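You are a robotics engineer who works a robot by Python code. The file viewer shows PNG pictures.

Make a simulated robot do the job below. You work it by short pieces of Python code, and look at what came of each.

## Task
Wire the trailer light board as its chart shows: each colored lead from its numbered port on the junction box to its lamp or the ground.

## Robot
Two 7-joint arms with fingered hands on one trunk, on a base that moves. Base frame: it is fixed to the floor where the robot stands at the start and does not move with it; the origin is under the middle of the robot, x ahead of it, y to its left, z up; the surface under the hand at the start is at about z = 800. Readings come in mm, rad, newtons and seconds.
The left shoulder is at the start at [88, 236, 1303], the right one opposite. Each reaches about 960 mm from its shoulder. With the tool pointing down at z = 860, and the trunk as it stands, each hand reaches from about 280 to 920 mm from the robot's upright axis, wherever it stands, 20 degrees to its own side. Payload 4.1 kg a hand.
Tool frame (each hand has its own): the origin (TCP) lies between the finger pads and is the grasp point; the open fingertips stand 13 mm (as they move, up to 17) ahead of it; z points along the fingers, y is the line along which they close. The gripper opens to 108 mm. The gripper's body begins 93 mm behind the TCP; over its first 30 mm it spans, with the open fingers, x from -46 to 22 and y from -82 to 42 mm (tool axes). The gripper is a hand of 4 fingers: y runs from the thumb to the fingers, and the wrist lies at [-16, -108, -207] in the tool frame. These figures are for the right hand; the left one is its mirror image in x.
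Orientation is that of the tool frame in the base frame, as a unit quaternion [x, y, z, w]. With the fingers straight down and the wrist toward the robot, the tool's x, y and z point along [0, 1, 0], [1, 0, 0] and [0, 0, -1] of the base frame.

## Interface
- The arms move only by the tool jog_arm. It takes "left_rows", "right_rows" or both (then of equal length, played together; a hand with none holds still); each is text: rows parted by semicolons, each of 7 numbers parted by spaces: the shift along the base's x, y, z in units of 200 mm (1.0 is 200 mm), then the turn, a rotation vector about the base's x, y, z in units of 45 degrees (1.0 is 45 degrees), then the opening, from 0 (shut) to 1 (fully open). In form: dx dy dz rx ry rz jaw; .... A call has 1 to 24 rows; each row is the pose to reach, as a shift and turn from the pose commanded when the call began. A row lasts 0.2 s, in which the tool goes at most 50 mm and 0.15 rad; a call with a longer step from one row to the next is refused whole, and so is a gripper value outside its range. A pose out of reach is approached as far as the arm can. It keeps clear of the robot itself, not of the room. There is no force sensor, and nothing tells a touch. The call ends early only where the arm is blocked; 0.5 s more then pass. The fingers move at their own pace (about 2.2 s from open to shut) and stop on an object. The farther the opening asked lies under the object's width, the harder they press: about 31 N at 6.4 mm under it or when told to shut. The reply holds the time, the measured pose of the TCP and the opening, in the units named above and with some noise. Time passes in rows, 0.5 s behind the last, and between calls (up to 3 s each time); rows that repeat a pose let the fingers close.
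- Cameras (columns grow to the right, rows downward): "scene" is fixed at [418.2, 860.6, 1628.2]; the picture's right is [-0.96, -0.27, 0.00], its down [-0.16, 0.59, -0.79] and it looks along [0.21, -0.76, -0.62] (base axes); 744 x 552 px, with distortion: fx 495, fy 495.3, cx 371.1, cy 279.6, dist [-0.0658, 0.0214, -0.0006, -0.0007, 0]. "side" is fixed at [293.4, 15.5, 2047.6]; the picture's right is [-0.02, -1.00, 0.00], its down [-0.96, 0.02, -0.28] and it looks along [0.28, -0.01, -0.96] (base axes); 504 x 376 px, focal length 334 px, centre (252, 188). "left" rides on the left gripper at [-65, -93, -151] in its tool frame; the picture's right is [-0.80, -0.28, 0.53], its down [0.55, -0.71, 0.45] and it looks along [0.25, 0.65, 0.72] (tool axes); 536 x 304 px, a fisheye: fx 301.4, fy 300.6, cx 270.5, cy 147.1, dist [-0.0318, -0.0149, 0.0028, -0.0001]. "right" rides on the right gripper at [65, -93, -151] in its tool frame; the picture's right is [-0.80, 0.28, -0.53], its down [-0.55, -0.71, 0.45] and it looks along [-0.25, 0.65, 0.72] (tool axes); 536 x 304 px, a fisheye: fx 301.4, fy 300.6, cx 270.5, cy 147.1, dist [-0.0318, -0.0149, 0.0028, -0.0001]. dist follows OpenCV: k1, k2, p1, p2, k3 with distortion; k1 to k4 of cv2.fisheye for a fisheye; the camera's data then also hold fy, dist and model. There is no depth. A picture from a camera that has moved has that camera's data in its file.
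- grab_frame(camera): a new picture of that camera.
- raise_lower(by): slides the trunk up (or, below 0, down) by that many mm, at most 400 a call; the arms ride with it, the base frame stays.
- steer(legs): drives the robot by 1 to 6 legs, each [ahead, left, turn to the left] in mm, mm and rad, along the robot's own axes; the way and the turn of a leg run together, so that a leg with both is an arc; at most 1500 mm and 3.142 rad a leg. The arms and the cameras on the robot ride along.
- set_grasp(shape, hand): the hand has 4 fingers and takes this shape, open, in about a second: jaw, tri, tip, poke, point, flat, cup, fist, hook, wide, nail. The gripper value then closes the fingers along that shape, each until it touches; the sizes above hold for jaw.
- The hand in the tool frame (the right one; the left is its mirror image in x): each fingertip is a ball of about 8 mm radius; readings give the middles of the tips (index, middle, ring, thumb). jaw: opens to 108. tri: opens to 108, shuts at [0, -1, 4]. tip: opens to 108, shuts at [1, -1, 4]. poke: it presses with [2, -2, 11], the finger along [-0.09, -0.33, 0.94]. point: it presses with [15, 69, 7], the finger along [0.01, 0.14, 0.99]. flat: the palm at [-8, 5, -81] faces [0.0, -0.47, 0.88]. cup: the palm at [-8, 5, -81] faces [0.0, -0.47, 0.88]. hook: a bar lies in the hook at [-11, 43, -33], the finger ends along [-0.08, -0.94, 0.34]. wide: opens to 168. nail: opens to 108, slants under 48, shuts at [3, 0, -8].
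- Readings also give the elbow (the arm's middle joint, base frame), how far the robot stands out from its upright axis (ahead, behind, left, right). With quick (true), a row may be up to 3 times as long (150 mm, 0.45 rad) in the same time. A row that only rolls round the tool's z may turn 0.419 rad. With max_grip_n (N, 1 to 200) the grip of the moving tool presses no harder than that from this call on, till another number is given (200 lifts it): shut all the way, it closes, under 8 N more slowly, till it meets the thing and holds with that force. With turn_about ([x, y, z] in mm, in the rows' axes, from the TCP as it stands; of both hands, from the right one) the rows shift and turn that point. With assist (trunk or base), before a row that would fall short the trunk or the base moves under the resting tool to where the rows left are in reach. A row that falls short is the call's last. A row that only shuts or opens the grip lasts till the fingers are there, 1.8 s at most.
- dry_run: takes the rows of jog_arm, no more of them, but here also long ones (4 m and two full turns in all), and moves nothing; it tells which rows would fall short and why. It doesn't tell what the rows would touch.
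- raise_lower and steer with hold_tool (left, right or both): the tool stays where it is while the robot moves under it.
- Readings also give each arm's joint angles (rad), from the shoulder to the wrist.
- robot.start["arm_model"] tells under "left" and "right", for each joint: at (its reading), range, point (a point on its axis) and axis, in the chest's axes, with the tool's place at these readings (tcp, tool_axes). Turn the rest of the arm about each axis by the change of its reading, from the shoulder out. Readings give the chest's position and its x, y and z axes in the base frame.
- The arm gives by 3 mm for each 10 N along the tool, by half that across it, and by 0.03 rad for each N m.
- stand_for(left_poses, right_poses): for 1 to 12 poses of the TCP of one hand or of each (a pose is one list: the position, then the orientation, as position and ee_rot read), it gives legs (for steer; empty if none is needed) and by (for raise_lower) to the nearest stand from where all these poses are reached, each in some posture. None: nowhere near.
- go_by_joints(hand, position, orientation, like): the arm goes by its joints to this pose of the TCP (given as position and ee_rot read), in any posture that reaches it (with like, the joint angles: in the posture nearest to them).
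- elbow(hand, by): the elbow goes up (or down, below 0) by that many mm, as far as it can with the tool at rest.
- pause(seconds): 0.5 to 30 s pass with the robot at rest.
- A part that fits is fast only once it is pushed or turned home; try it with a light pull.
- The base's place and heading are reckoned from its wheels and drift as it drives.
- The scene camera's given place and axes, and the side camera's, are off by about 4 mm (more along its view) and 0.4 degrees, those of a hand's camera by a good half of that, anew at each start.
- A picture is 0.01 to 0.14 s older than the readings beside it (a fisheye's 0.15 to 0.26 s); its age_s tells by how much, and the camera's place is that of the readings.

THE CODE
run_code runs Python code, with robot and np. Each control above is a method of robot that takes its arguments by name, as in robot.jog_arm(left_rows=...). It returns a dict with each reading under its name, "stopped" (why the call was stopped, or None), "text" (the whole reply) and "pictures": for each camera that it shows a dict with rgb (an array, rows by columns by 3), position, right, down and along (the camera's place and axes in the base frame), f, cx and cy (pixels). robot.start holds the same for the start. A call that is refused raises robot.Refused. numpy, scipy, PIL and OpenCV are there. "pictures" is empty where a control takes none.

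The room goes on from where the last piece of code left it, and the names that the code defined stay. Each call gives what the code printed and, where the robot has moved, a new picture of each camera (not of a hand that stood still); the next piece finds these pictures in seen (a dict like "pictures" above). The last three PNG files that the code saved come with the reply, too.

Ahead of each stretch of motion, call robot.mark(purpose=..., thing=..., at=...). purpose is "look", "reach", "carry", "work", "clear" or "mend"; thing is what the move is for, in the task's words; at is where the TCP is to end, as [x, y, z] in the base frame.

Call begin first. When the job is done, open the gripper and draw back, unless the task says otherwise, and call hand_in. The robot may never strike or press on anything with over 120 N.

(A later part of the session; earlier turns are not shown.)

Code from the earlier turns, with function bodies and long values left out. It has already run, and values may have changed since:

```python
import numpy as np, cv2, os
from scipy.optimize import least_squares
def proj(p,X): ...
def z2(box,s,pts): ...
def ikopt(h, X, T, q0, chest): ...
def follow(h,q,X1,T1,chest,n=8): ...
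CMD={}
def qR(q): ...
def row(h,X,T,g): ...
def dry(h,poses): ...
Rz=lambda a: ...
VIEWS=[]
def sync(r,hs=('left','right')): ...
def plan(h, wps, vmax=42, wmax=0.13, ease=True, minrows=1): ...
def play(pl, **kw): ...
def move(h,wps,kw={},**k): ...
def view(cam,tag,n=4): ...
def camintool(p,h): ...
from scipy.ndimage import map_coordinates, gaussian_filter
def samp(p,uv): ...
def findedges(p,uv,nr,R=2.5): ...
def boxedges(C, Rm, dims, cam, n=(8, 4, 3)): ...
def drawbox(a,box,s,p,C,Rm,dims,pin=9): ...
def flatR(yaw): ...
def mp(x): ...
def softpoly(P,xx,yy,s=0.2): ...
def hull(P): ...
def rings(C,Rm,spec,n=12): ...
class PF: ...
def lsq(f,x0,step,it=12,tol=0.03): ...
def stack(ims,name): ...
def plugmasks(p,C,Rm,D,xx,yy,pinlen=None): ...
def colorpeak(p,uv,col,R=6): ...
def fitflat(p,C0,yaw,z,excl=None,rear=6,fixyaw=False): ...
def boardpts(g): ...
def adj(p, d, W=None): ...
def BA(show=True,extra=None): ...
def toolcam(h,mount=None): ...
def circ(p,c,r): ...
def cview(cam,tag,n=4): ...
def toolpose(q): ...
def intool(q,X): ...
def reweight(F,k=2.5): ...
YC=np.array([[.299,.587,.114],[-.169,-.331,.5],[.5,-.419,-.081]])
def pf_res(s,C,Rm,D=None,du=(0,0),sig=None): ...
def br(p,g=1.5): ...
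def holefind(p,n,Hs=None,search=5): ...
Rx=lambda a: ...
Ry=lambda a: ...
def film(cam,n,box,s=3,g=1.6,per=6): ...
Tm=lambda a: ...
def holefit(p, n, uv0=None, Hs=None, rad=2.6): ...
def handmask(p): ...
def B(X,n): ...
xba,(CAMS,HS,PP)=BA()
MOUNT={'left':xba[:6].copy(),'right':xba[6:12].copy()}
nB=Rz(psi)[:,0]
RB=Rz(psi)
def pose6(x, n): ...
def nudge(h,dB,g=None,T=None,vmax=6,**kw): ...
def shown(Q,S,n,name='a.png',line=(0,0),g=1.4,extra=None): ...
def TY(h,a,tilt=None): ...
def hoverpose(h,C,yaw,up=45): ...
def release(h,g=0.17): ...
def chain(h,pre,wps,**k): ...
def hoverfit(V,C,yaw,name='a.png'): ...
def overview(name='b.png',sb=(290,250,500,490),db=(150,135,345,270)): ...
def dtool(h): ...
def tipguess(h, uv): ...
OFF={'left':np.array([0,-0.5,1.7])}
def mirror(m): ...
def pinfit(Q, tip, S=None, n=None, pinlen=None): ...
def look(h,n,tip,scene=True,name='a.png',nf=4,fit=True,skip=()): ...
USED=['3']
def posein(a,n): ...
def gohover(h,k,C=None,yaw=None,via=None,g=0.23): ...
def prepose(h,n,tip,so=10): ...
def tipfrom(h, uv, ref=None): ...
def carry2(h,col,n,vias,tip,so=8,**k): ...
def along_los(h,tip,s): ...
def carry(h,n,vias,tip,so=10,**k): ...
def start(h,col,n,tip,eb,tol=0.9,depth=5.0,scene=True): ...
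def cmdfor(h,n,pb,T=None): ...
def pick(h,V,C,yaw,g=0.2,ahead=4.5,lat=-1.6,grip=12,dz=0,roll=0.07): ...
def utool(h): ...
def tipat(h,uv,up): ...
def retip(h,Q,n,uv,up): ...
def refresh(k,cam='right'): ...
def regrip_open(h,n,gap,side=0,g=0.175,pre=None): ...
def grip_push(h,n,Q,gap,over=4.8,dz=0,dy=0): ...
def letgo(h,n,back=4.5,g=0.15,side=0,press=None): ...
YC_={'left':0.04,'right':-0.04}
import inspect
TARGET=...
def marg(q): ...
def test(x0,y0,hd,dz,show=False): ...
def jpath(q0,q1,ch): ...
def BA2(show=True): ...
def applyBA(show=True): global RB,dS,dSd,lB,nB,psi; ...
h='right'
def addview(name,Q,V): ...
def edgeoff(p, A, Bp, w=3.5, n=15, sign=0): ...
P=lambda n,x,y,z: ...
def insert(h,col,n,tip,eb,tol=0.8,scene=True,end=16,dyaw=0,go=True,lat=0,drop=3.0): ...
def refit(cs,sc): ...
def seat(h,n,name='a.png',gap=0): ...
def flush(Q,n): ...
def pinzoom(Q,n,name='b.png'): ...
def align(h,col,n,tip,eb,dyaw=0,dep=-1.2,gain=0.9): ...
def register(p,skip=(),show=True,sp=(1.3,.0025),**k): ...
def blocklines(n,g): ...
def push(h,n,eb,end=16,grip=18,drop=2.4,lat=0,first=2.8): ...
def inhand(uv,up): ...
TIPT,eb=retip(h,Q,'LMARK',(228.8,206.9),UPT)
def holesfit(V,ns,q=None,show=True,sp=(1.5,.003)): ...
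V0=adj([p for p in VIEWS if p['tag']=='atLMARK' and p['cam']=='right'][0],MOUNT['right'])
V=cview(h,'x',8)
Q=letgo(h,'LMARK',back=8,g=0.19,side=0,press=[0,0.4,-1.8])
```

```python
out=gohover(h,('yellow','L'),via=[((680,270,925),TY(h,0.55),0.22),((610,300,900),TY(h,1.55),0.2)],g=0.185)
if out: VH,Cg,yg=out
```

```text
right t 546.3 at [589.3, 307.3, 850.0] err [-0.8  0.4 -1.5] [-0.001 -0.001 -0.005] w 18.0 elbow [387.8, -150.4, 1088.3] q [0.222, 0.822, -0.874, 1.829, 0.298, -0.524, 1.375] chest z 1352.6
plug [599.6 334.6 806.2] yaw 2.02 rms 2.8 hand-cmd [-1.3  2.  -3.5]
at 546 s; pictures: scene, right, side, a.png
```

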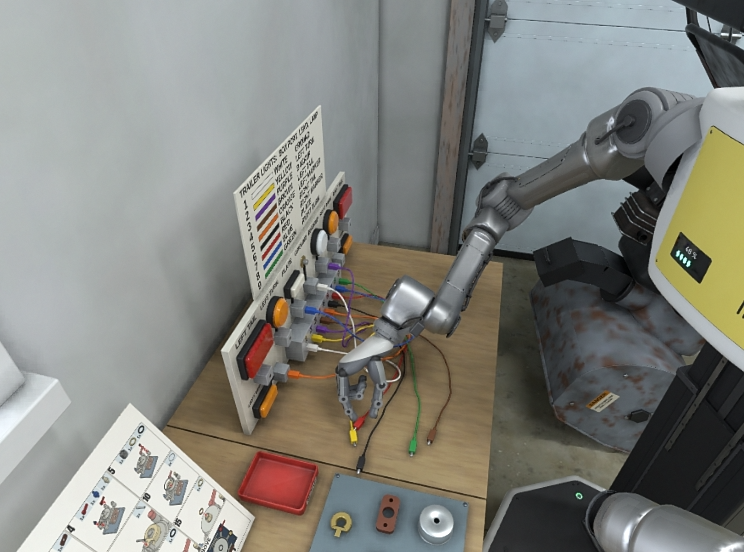

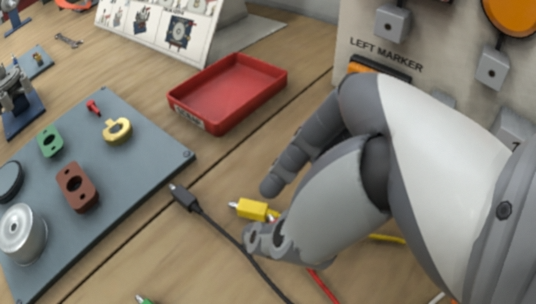

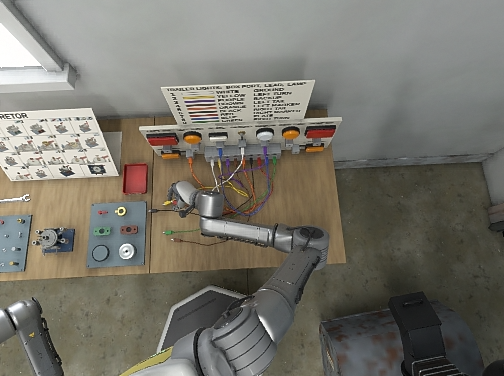

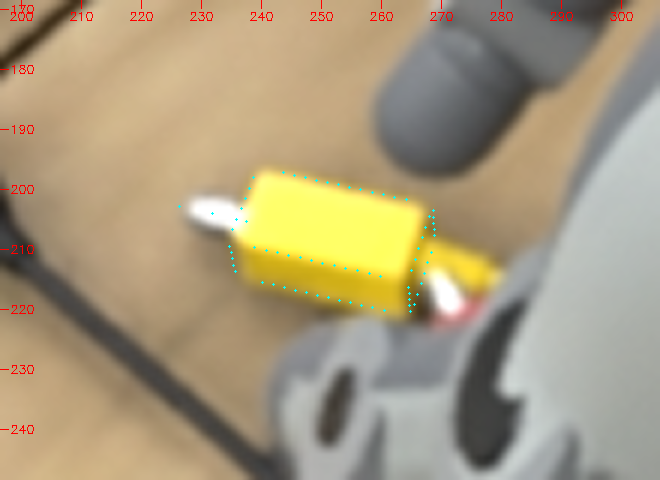

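```python
VG=pick(h,VH,Cg,yg,ahead=5.3,dz=0.3,lat=-0.9,g=0.175)
```

```text
right t 549.2 at [604.1, 330.0, 812.2] err [0.4 0.6 1.2] [ 0.004 -0.002  0.001] w 8.3 elbow [412.5, -112.7, 1084.3] q [0.332, 0.77, -0.967, 1.667, 0.405, -0.48, 1.356] chest z 1353.0
[[3.4, 11.9, 3.9], [-8.7, -4.6, -57.7], [-27.4, -6.7, -67.1], [1.6, -10.7, 3.2]] hand z 812.3
at 549 s; pictures: scene, right, side, a.png
```

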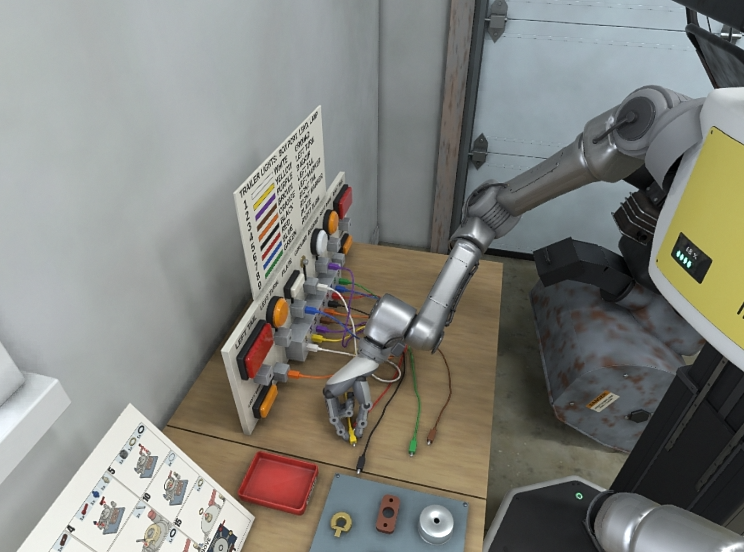

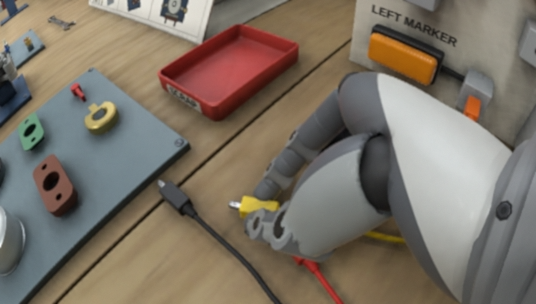

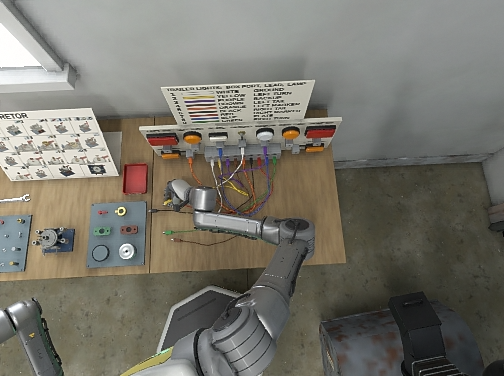

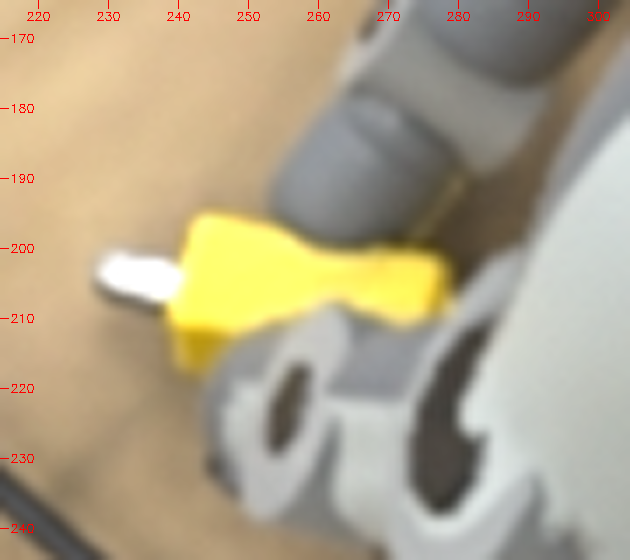

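```python
UPT=-6.5;TIPT=inhand((228.0,203.6),UPT)
YC_['right']=-0.045;OFF['right']=np.array([-0.6,2.6,-0.2])
out=carry2(h,'yellow','LTURN',[((615,315,885),1.7),((635,270,945),1.0),((680,220,938),0.25)],TIPT,so=5.5)
if out: Q,_,eb=out;pinzoom(Q,'LTURN');print(Q['lines'])
```

```text
tip [17.8 -0.2 20.4] in-hand yaw 0.032
23 every row is in reach
right t 554.5 at [737.7, 212.8, 918.5] err [-0.5  0.8  0.3] [ 0.    -0.     0.002] w 6.5 elbow [362.3, 100.0, 1018.1] q [0.429, 0.129, -0.326, 1.356, -0.597, -1.85, 2.505] chest z 1352.2
holes ['LTURN'] d [ 0.4 -0.9 -1.4] hand-cmd [-0.7  2.2 -0. ] [-0. -0.  2.] rigid tip [-5.62 -0.34  0.2 ]
['LTURN', 'LTURN', 'LMARK', 'LMARK', 'PLATE', 'PLATE', 'GND']
at 554 s; pictures: scene, right, side, a.png, b.png
```

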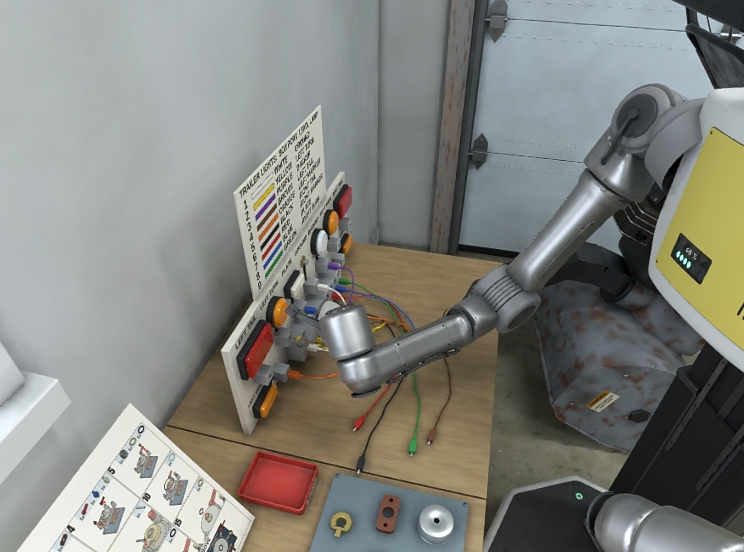

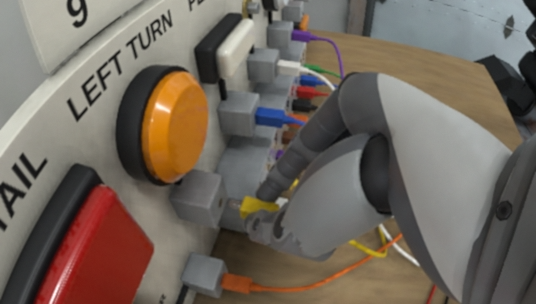

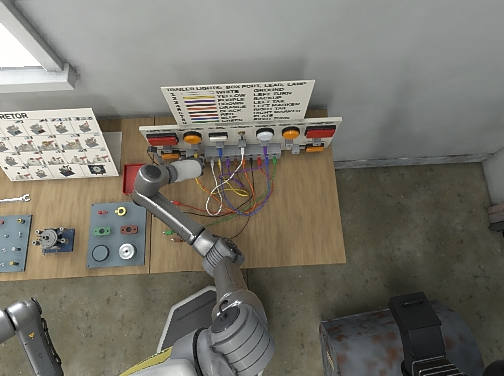

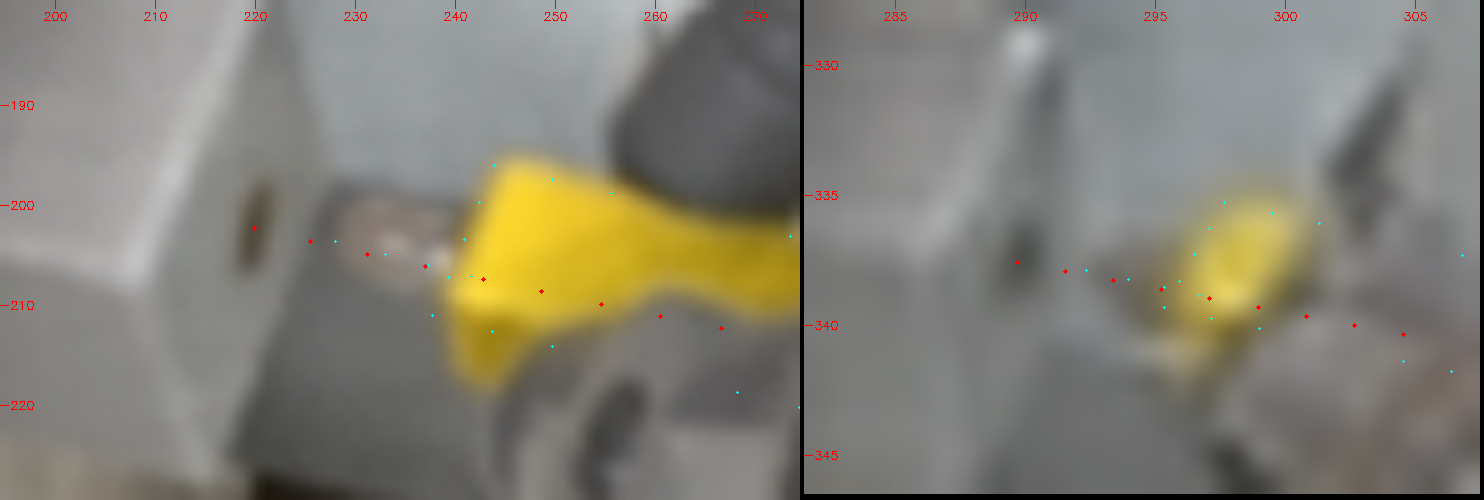

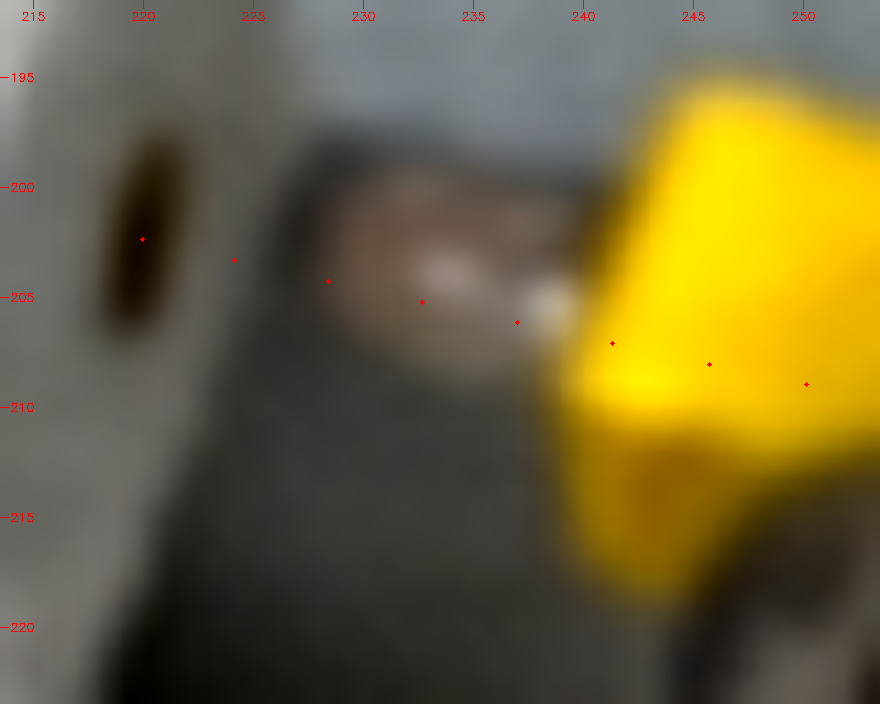

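```python
TIPT,eb=retip(h,Q,'LTURN',(228.3,202.8),UPT+0.2)
Q,eb=align(h,'yellow','LTURN',TIPT,eb,gain=0.9);pinzoom(Q,'LTURN');print(Q['lines'])
if np.hypot(*eb[1:])<1.5: Q=push(h,'LTURN',eb,end=16.4,drop=2.7)
```

```text
tip [17.9  0.3 20.2] [-5.68 -0.87  0.4 ]
right t 555.7 at [745.0, 213.6, 917.7] err [ 2.3  0.7 -0.1] [ 0.    -0.     0.002] w 6.5 elbow [368.7, 103.5, 1023.8] q [0.443, 0.129, -0.321, 1.332, -0.592, -1.84, 2.508] chest z 1352.2
holes [] d [ 0.4 -0.3 -0.7] hand-cmd [0.7 2.8 0.2] [ 0. -1.  2.] rigid tip [0.27 0.53 0.31]
across the line of sight 0.31 along 0.53
['LTURN', 'LTURN', 'LMARK', 'LMARK', 'PLATE', 'PLATE', 'GND']
right t 556.6 at [744.9, 211.9, 916.1] err [-0.3 -0.6 -1.2] [ 0.    -0.     0.002] w 7.8 elbow [364.8, 102.2, 1021.9] q [0.443, 0.131, -0.319, 1.328, -0.59, -1.836, 2.51] chest z 1352.2
right t 558.3 at [754.8, 213.8, 917.5] err [-4.   1.   2.6] [-0.002 -0.     0.001] w 7.8 elbow [375.4, 107.8, 1027.7] q [0.471, 0.133, -0.311, 1.278, -0.578, -1.813, 2.517] chest z 1353.1
[[1.1, 10.8, 3.7], [-8.9, -2.6, -64.5], [-27.7, -4.8, -70.8], [1.0, -10.1, 2.1]]
holes [] hand-cmd [-4.6  2.1  1.1] tips [[-12.6, -10.1, 2.1], [-12.7, 10.8, 3.2]]
front edge -1.68 px (home -0.3..-1), contrast 30, block edge 0.75 (0.77)
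at 558 s; pictures: scene, right, side, b.png, a.png
```

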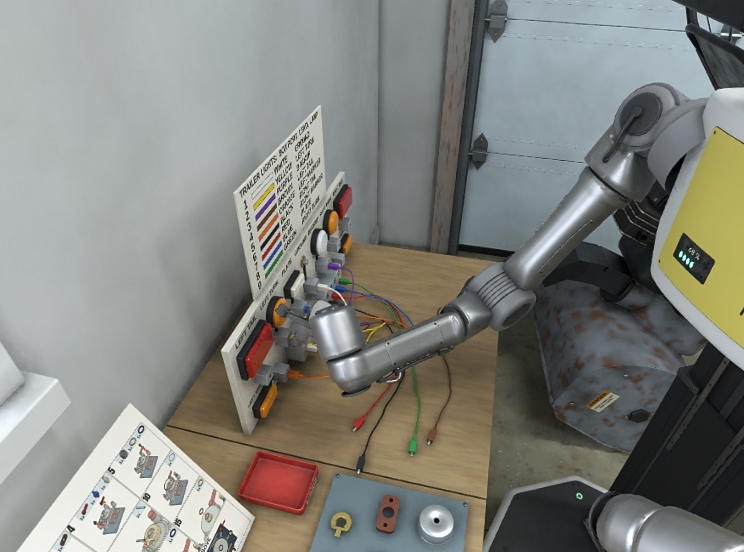

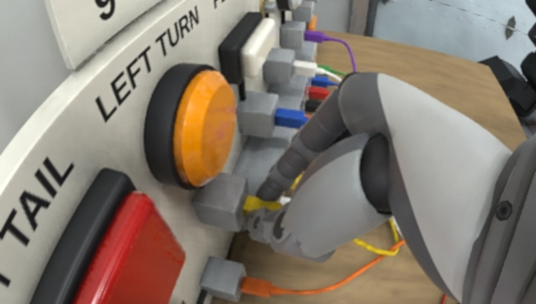

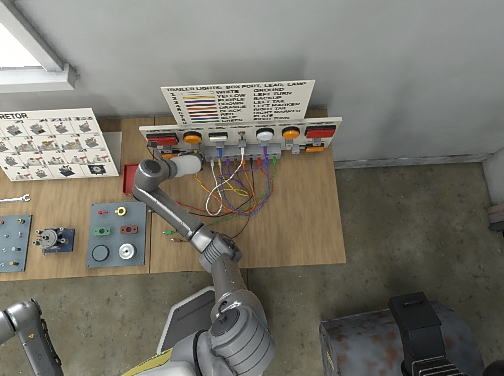

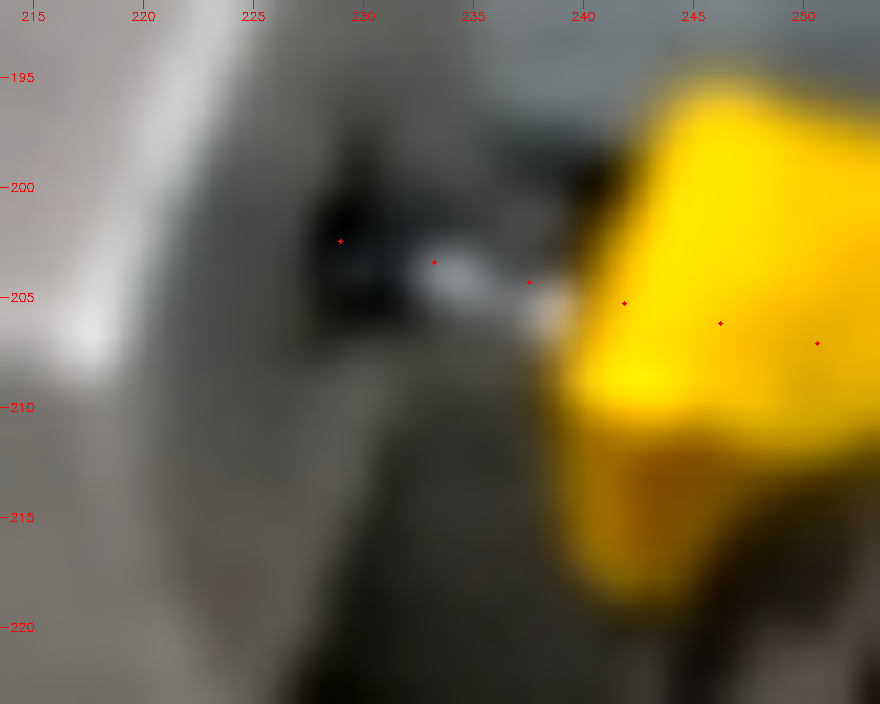

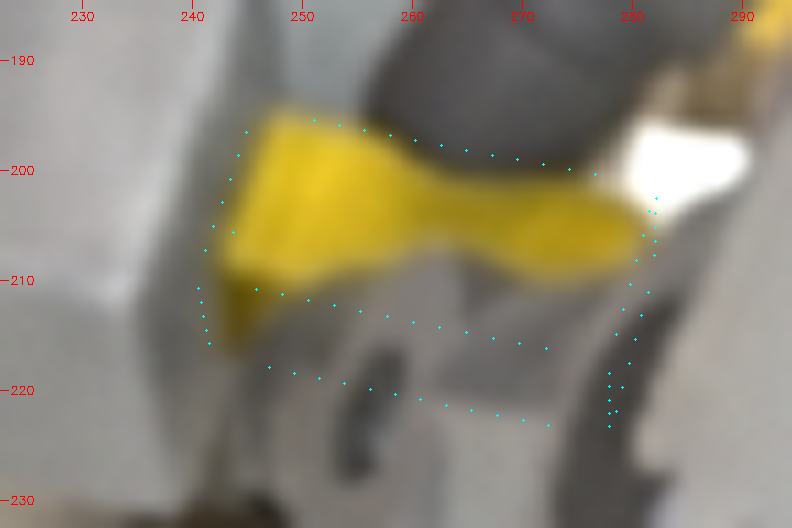

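```python
robot.mark(purpose="clear",thing="yellow lead's plug in the left turn lamp's socket",at=[float(v) for v in CMD[h][0]+RB@[-32,14,46]])
Q=letgo(h,'LTURN',back=5.2,g=0.19,side=0,press=[2.4,0,0.3]);flush(Q,'LTURN')
sc,sd=overview('a.png')
```

```text
right t 561.0 at [726.2, 226.9, 962.1] err [-0.1  0.9  0.6] [ 0.    -0.     0.002] w 25.1 elbow [367.7, 112.0, 1022.4] q [0.459, 0.112, -0.332, 1.445, -0.621, -1.958, 2.442] chest z 1353.3
[]
LTURN: front edge -0.83 px, contrast 37, block edge 0.56
at 561 s; pictures: scene, right, side, c.png, a.png
```

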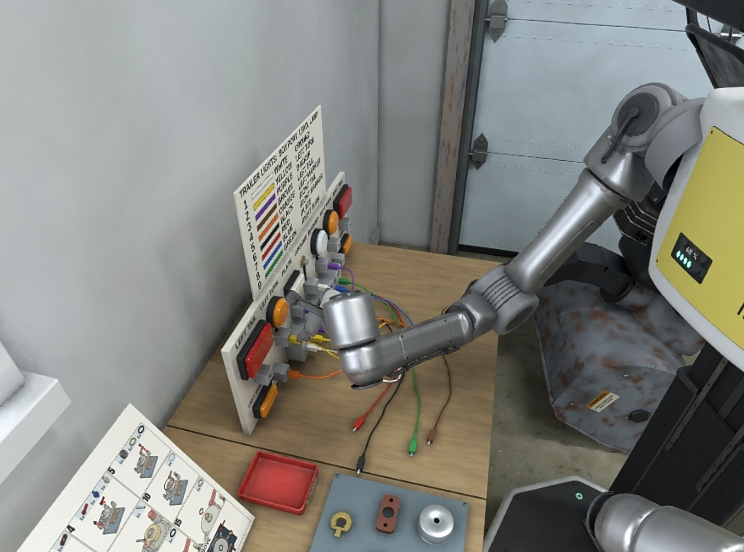

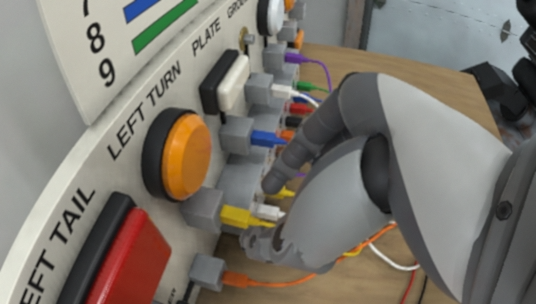

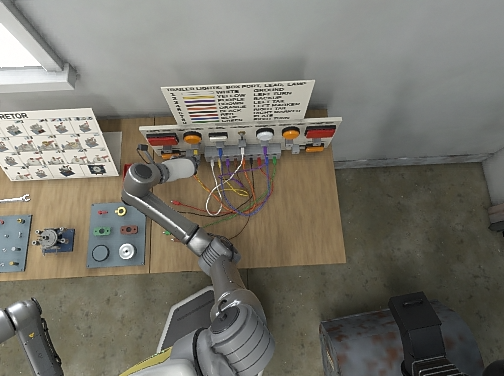

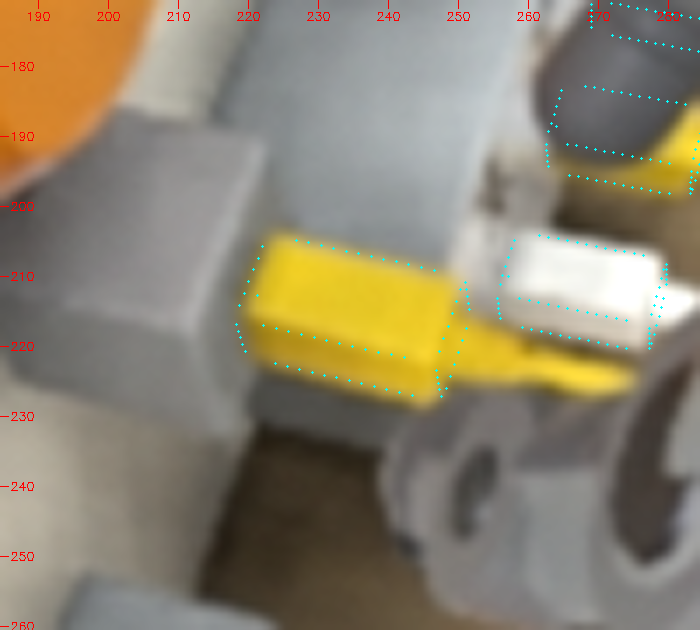

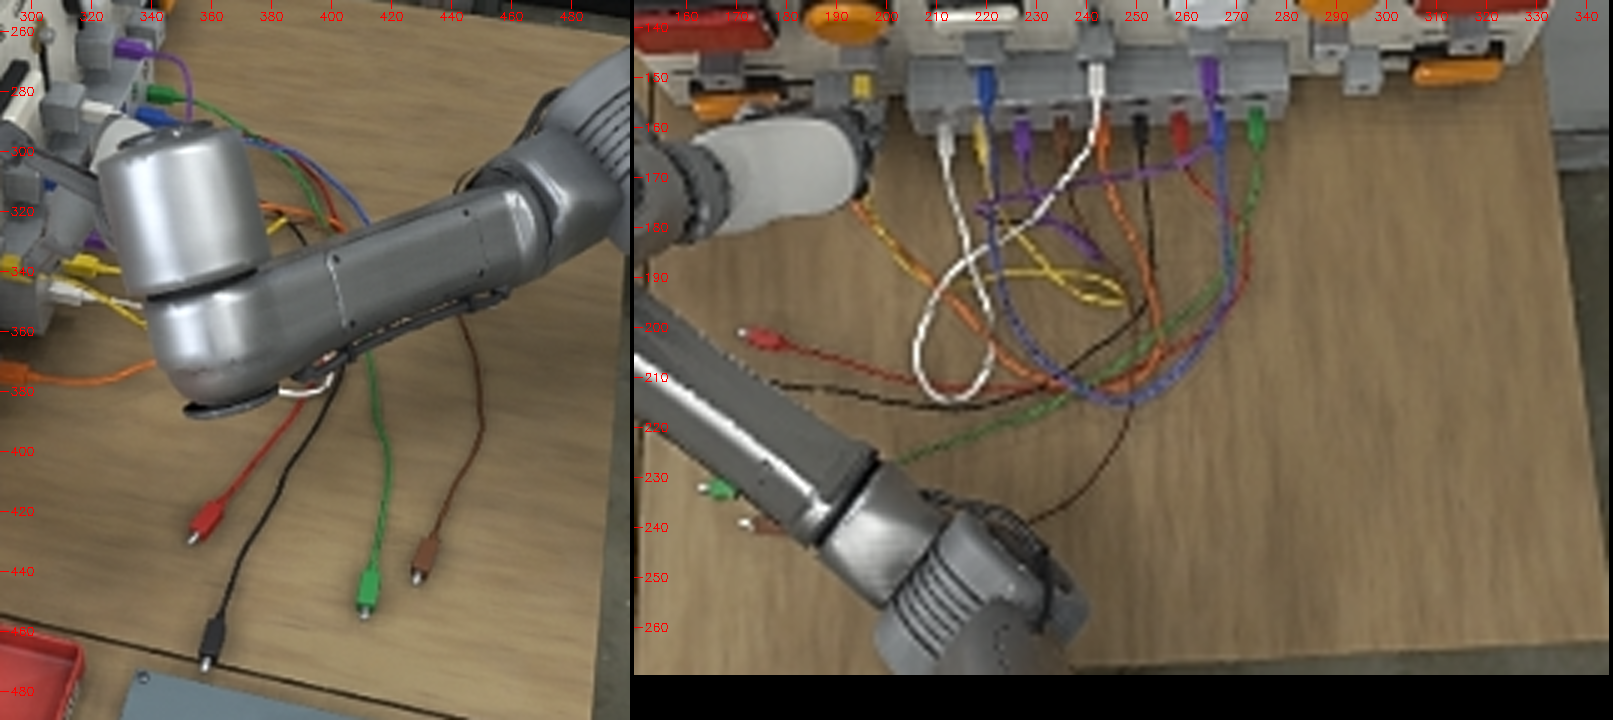

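```python
Xp,Tp=prepose(h,'LTAIL',TIPT,6)
pl=plan(h,[(Xp-20*nB+[0,0,10],Tp,.2),(Xp,Tp,.2),(Xp+22*nB-[0,0,3],Tp,.2),(Xp+[5,10,20],Tp,.2)],vmax=20)
print(robot.dry_run(right_rows=';'.join(row(h,*p) for p in pl))['text'])
refit(['brown','green','black','red'],sc)
out=gohover(h,('brown','L'),via=[((630,240,975),TY(h,0.5),0.22),((490,260,915),TY(h,1.25),0.2)],g=0.19)
if out: VH,Cg,yg=out
```

```text
every row is in reach
right fingertips at the last pose, as now bent (base frame): [[743.0, 304.0, 934.0], [704.0, 330.0, 974.0], [684.0, 335.0, 972.0], [742.0, 347.0, 935.0]]
brown [454.7 294.  806.2] 1.47 4.2
green [485.4 328.1 806.2] 1.61 3.7
black [570.9 386.2 806.2] 1.56 7.5
red [598.8 302.5 806.2] 1.23 3.7
right t 564.1 at [429.3, 276.3, 852.9] err [-1.   1.8  1.4] [ 0.002 -0.003  0.001] w 19.6 elbow [203.1, -162.2, 1021.9] q [-0.223, 0.583, -0.906, 2.093, -0.588, -0.998, 1.991] chest z 1353.6
plug [457.  291.6 806.2] yaw 1.453 rms 1.92 hand-cmd [-0.6  0.7  1.6]
at 564 s; pictures: scene, right, side, a.png
```

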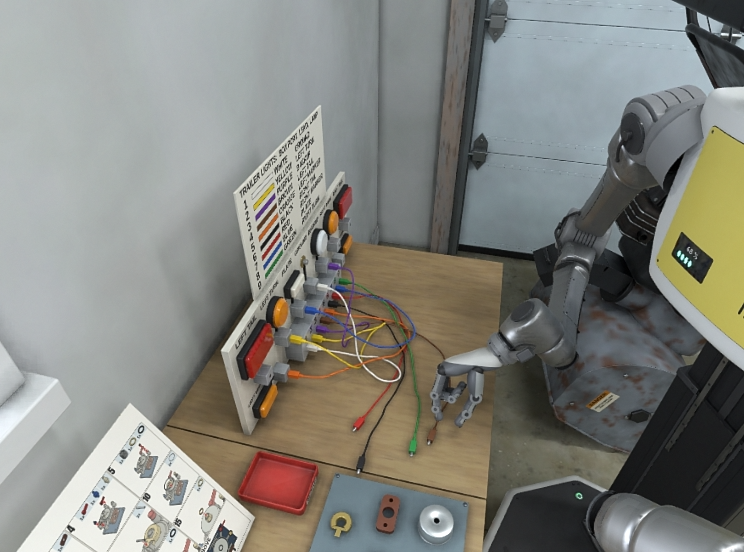

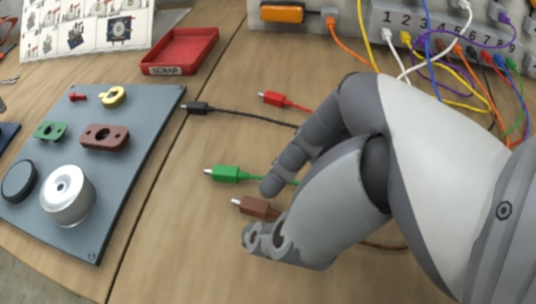

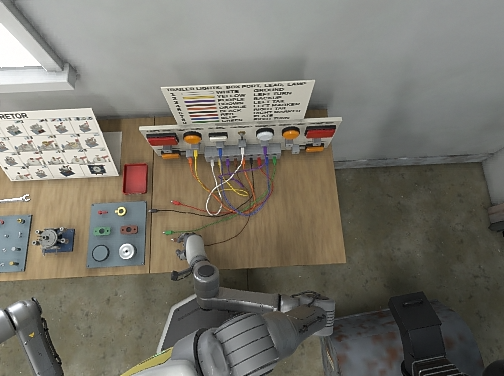

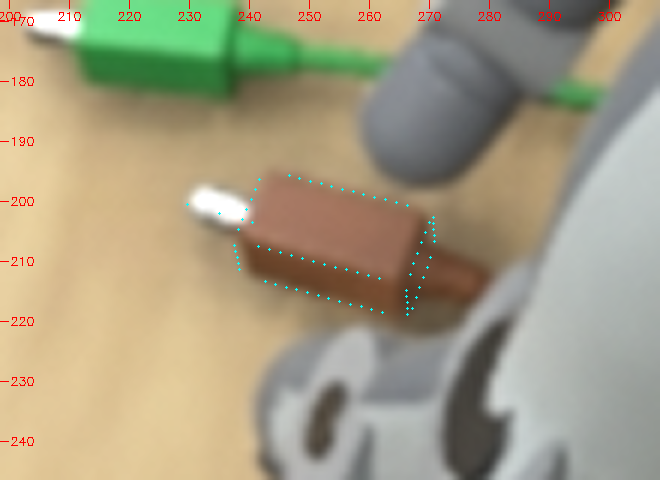

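```python
VG=pick(h,VH,Cg,yg,ahead=6,dz=0.3,lat=-0.7,g=0.185)
```

```text
right t 567.2 at [459.9, 283.3, 812.5] err [ 2.2 -1.8  1.5] [ 0.001 -0.003 -0.005] w 5.7 elbow [224.3, -144.6, 1018.0] q [-0.161, 0.55, -0.869, 1.955, -0.487, -0.946, 2.021] chest z 1353.4
[[2.9, 9.6, 4.9], [-8.9, -2.9, -59.8], [-27.8, -6.9, -68.2], [0.1, -11.3, 3.3]] hand z 811.5
at 567 s; pictures: scene, right, side, a.png
```

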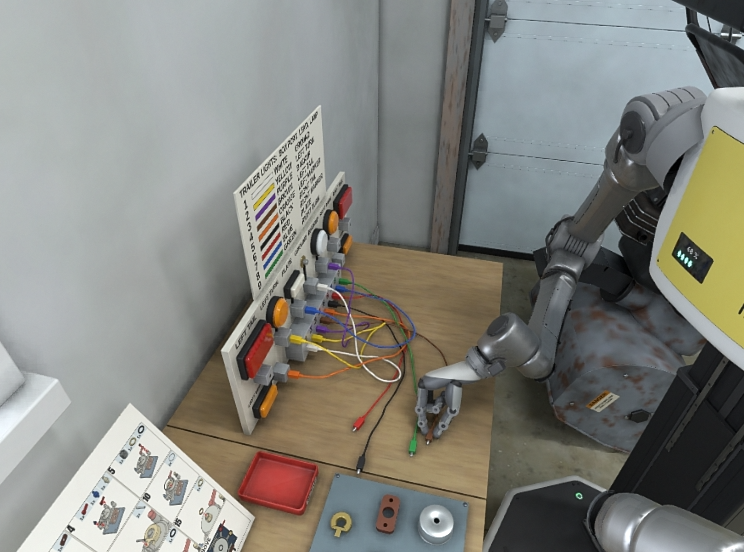

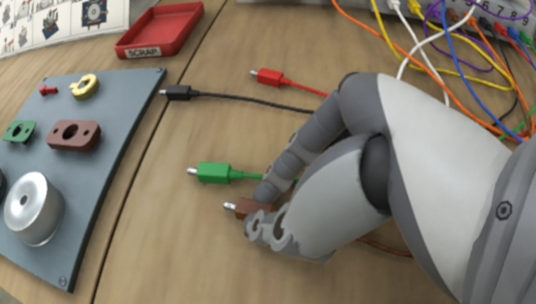

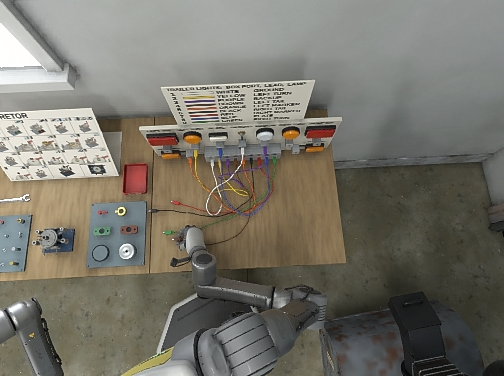

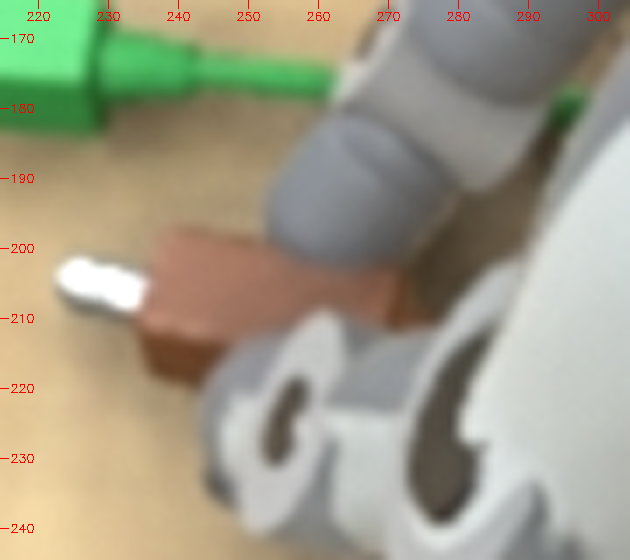

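```python
UPT=-6.3;TIPT=inhand((222.2,203.8),UPT)
YC_['right']=-0.04;OFF['right']=np.array([-0.5,2.5,-0.1])
out=carry2(h,'brown','LTAIL',[((468,275,885),1.3),((540,265,955),0.9),((645,300,950),0.3)],TIPT,so=6)
if out: Q,_,eb=out;pinzoom(Q,'LTAIL');print(Q['lines'])
```

```text
tip [20.9 -1.6 22.3] in-hand yaw 0.029
18 every row is in reach
right t 571.5 at [730.7, 314.0, 918.8] err [-1.   0.3  0.9] [-0.001 -0.001  0.   ] w 6.9 elbow [372.7, 179.0, 1048.9] q [0.588, -0.012, -0.372, 1.096, -0.609, -1.854, 2.634] chest z 1354.0
holes [] d [-1.8 -0.1 -0.3] hand-cmd [-0.3  1.9 -0.9] [-2. -2.  1.] rigid tip [-5.82 -0.64 -0.77]
['LTAIL', 'LMARK', 'LTURN', 'PLATE']
at 571 s; pictures: scene, right, side, a.png, b.png
```

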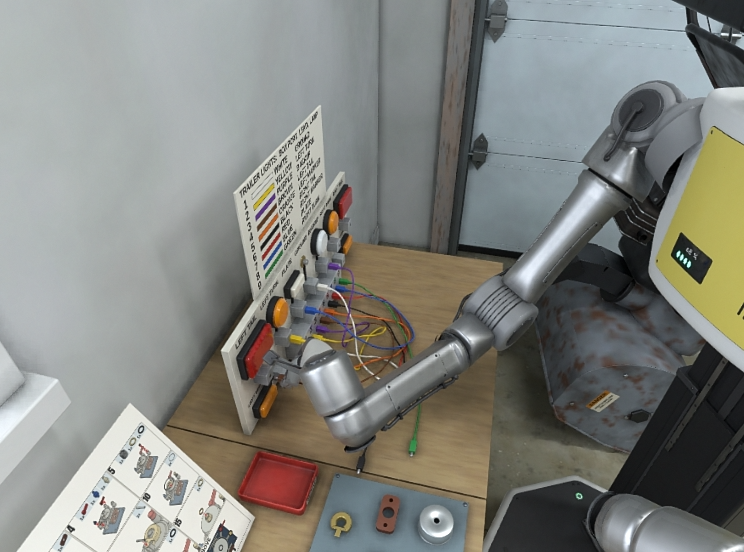

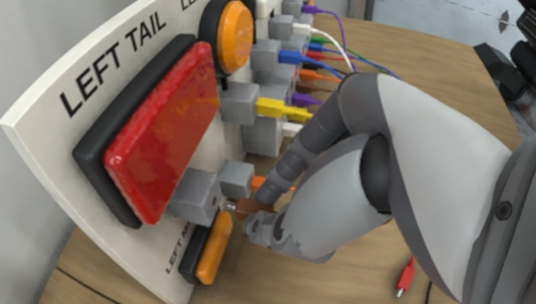

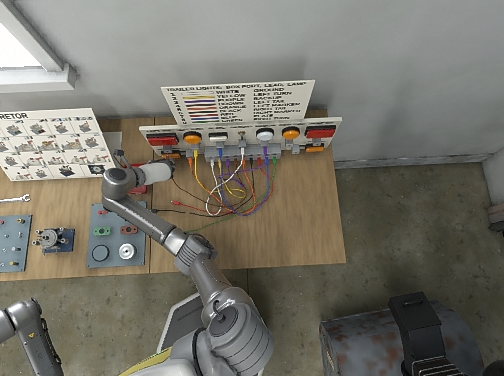

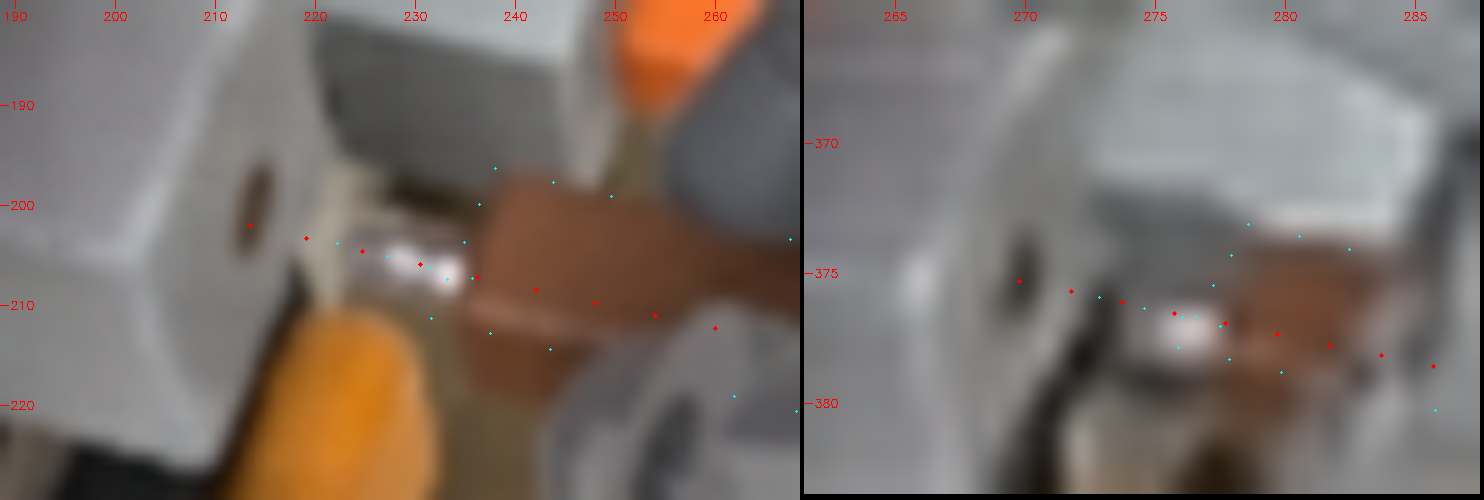

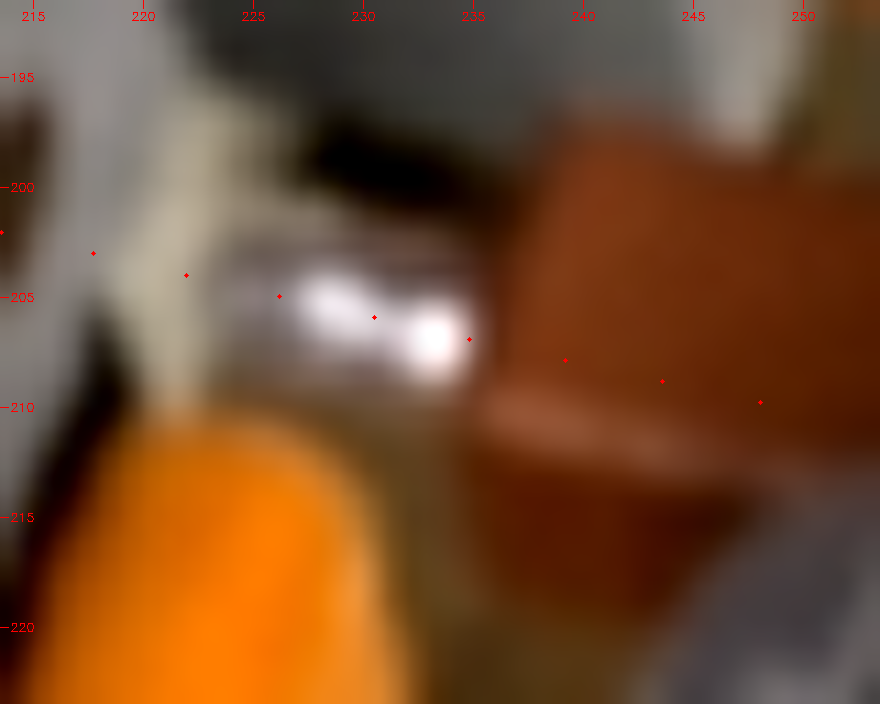

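```python
register_b=register
def register(p,skip=(),show=True,**k):
    if p['cam']=='right':
        n=min(TARGET.values(),key=lambda n:np.linalg.norm(proj(p,HS[n])[0]-[222,203]));vb=RB.T@(p['position']-HS[n])
        if n not in skip and np.linalg.norm(proj(p,HS[n])[0]-[222,203])<25 and -vb[0]/np.linalg.norm(vb)>0.2:
            q=holesfit(p,[n],show=False);u,c,e=q['obs'][n]
            if 0.35<c<1.1 and e<0.05:
                d0=q['d'];q=register_b(q,skip,show);q['d']=q['d']+d0;return q
    return register_b(p,skip,show)
Q,_,eb=look(h,'LTAIL',TIPT,fit=False,nf=8);print(Q['lines']);TIPT,eb=retip(h,Q,'LTAIL',(222.8,204.3),UPT)
V=cview(h,'x',8);register(V,skip=USED);x,T=toolpose(holesfit(V,['LTAIL']));print(B(x+T@TIPT,'LTAIL'))
```

```text
holes ['LTAIL'] d [-1.6  0.5 -1.8] hand-cmd [-0.7  3.3 -0.2] [-1. -3.  1.] rigid tip [-6.18  0.86 -0.05]
['LTAIL', 'LTAIL', 'LMARK', 'LMARK', 'LTURN', 'LTURN', 'PLATE']
tip [20.5 -1.9 22. ] [-6.7   1.13 -0.05]
reg [ 0.2 -0.5 -1.2] [ 0.4 -0.4 -0.6] ['LTAIL'] ['LTAIL', 'LTAIL', 'LMARK', 'LMARK', 'LTURN', 'LTURN', 'PLATE'] [ 0.2  1.7  0.3  1.7 -0.2 -0.4  0.8  0.8  0. ] [0.48 0.48 0.63]
LTAIL [ 3.3 -1.8] 0.58 0.032
[-1.8  1.  -0.5] [-0.9 -1.5  0.1] [-0.05  0.03] [0.64 0.63 1.46]
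[-6.38  0.7  -1.33]
at 571 s; pictures: a.png
```

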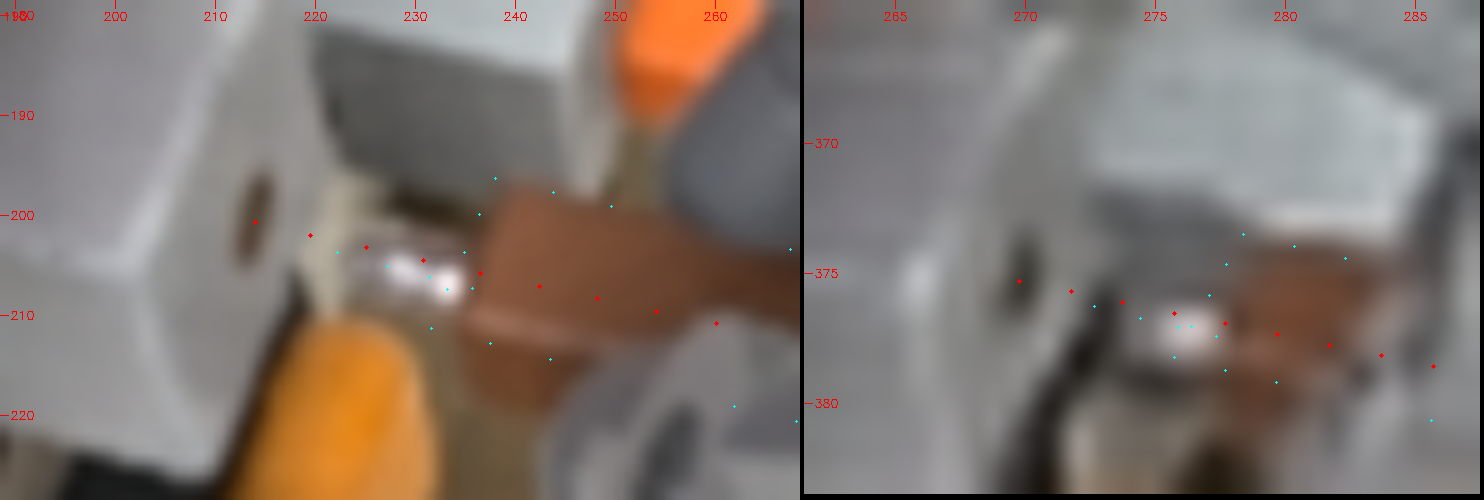

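```python
src=inspect.getsource(look).replace("[n] if dep>-3.5 else []","[n] if dep>-1.8 else []");exec(src)
Q,eb=align(h,'brown','LTAIL',TIPT,np.array([-6.7,1.3,-0.2]),gain=0.65,dep=-3.2);pinzoom(Q,'LTAIL');print(Q['lines'])
if np.hypot(*eb[1:])<1.5 and 'LTAIL' in Q['obs']: Q=push(h,'LTAIL',eb,end=17,drop=2.6)
```

```text
right t 573.1 at [734.8, 314.3, 917.3] err [-0.4  1.4 -0.7] [-0.001 -0.001  0.   ] w 6.3 elbow [373.0, 178.3, 1050.9] q [0.595, -0.01, -0.37, 1.086, -0.606, -1.847, 2.634] chest z 1354.0
holes ['LTAIL'] d [-0.7 -0.5 -1.5] hand-cmd [-1.1  3.3 -0.1] [-2. -2. -1.] rigid tip [-3.63  0.23  0.14]
across the line of sight 0.13 along 0.24
['LTAIL', 'LTAIL', 'LMARK', 'LMARK', 'LTURN', 'LTURN', 'PLATE']
right t 574.4 at [741.2, 312.1, 918.0] err [-0.5 -0.8  0.4] [-0.001  0.002  0.002] w 6.1 elbow [378.9, 181.0, 1052.8] q [0.607, -0.003, -0.363, 1.065, -0.597, -1.834, 2.632] chest z 1354.1
right t 576.4 at [749.8, 314.1, 917.6] err [-6.   0.9  2.3] [-0.002  0.002 -0.004] w 5.2 elbow [388.0, 185.4, 1059.9] q [0.637, -0.002, -0.353, 1.011, -0.581, -1.81, 2.642] chest z 1354.3
[[1.8, 9.5, 5.2], [-8.8, -2.8, -63.6], [-27.1, -3.7, -71.3], [1.4, -12.5, 3.2]]
holes [] hand-cmd [-7.2  2.8  2.5] tips [[-14.5, -10.8, 3.1], [-15.0, 11.2, 4.5]]
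front edge -0.13 px (home -0.3..-1), contrast 19, block edge 0.82 (0.77)
at 576 s; pictures: scene, right, side, b.png, a.png
```

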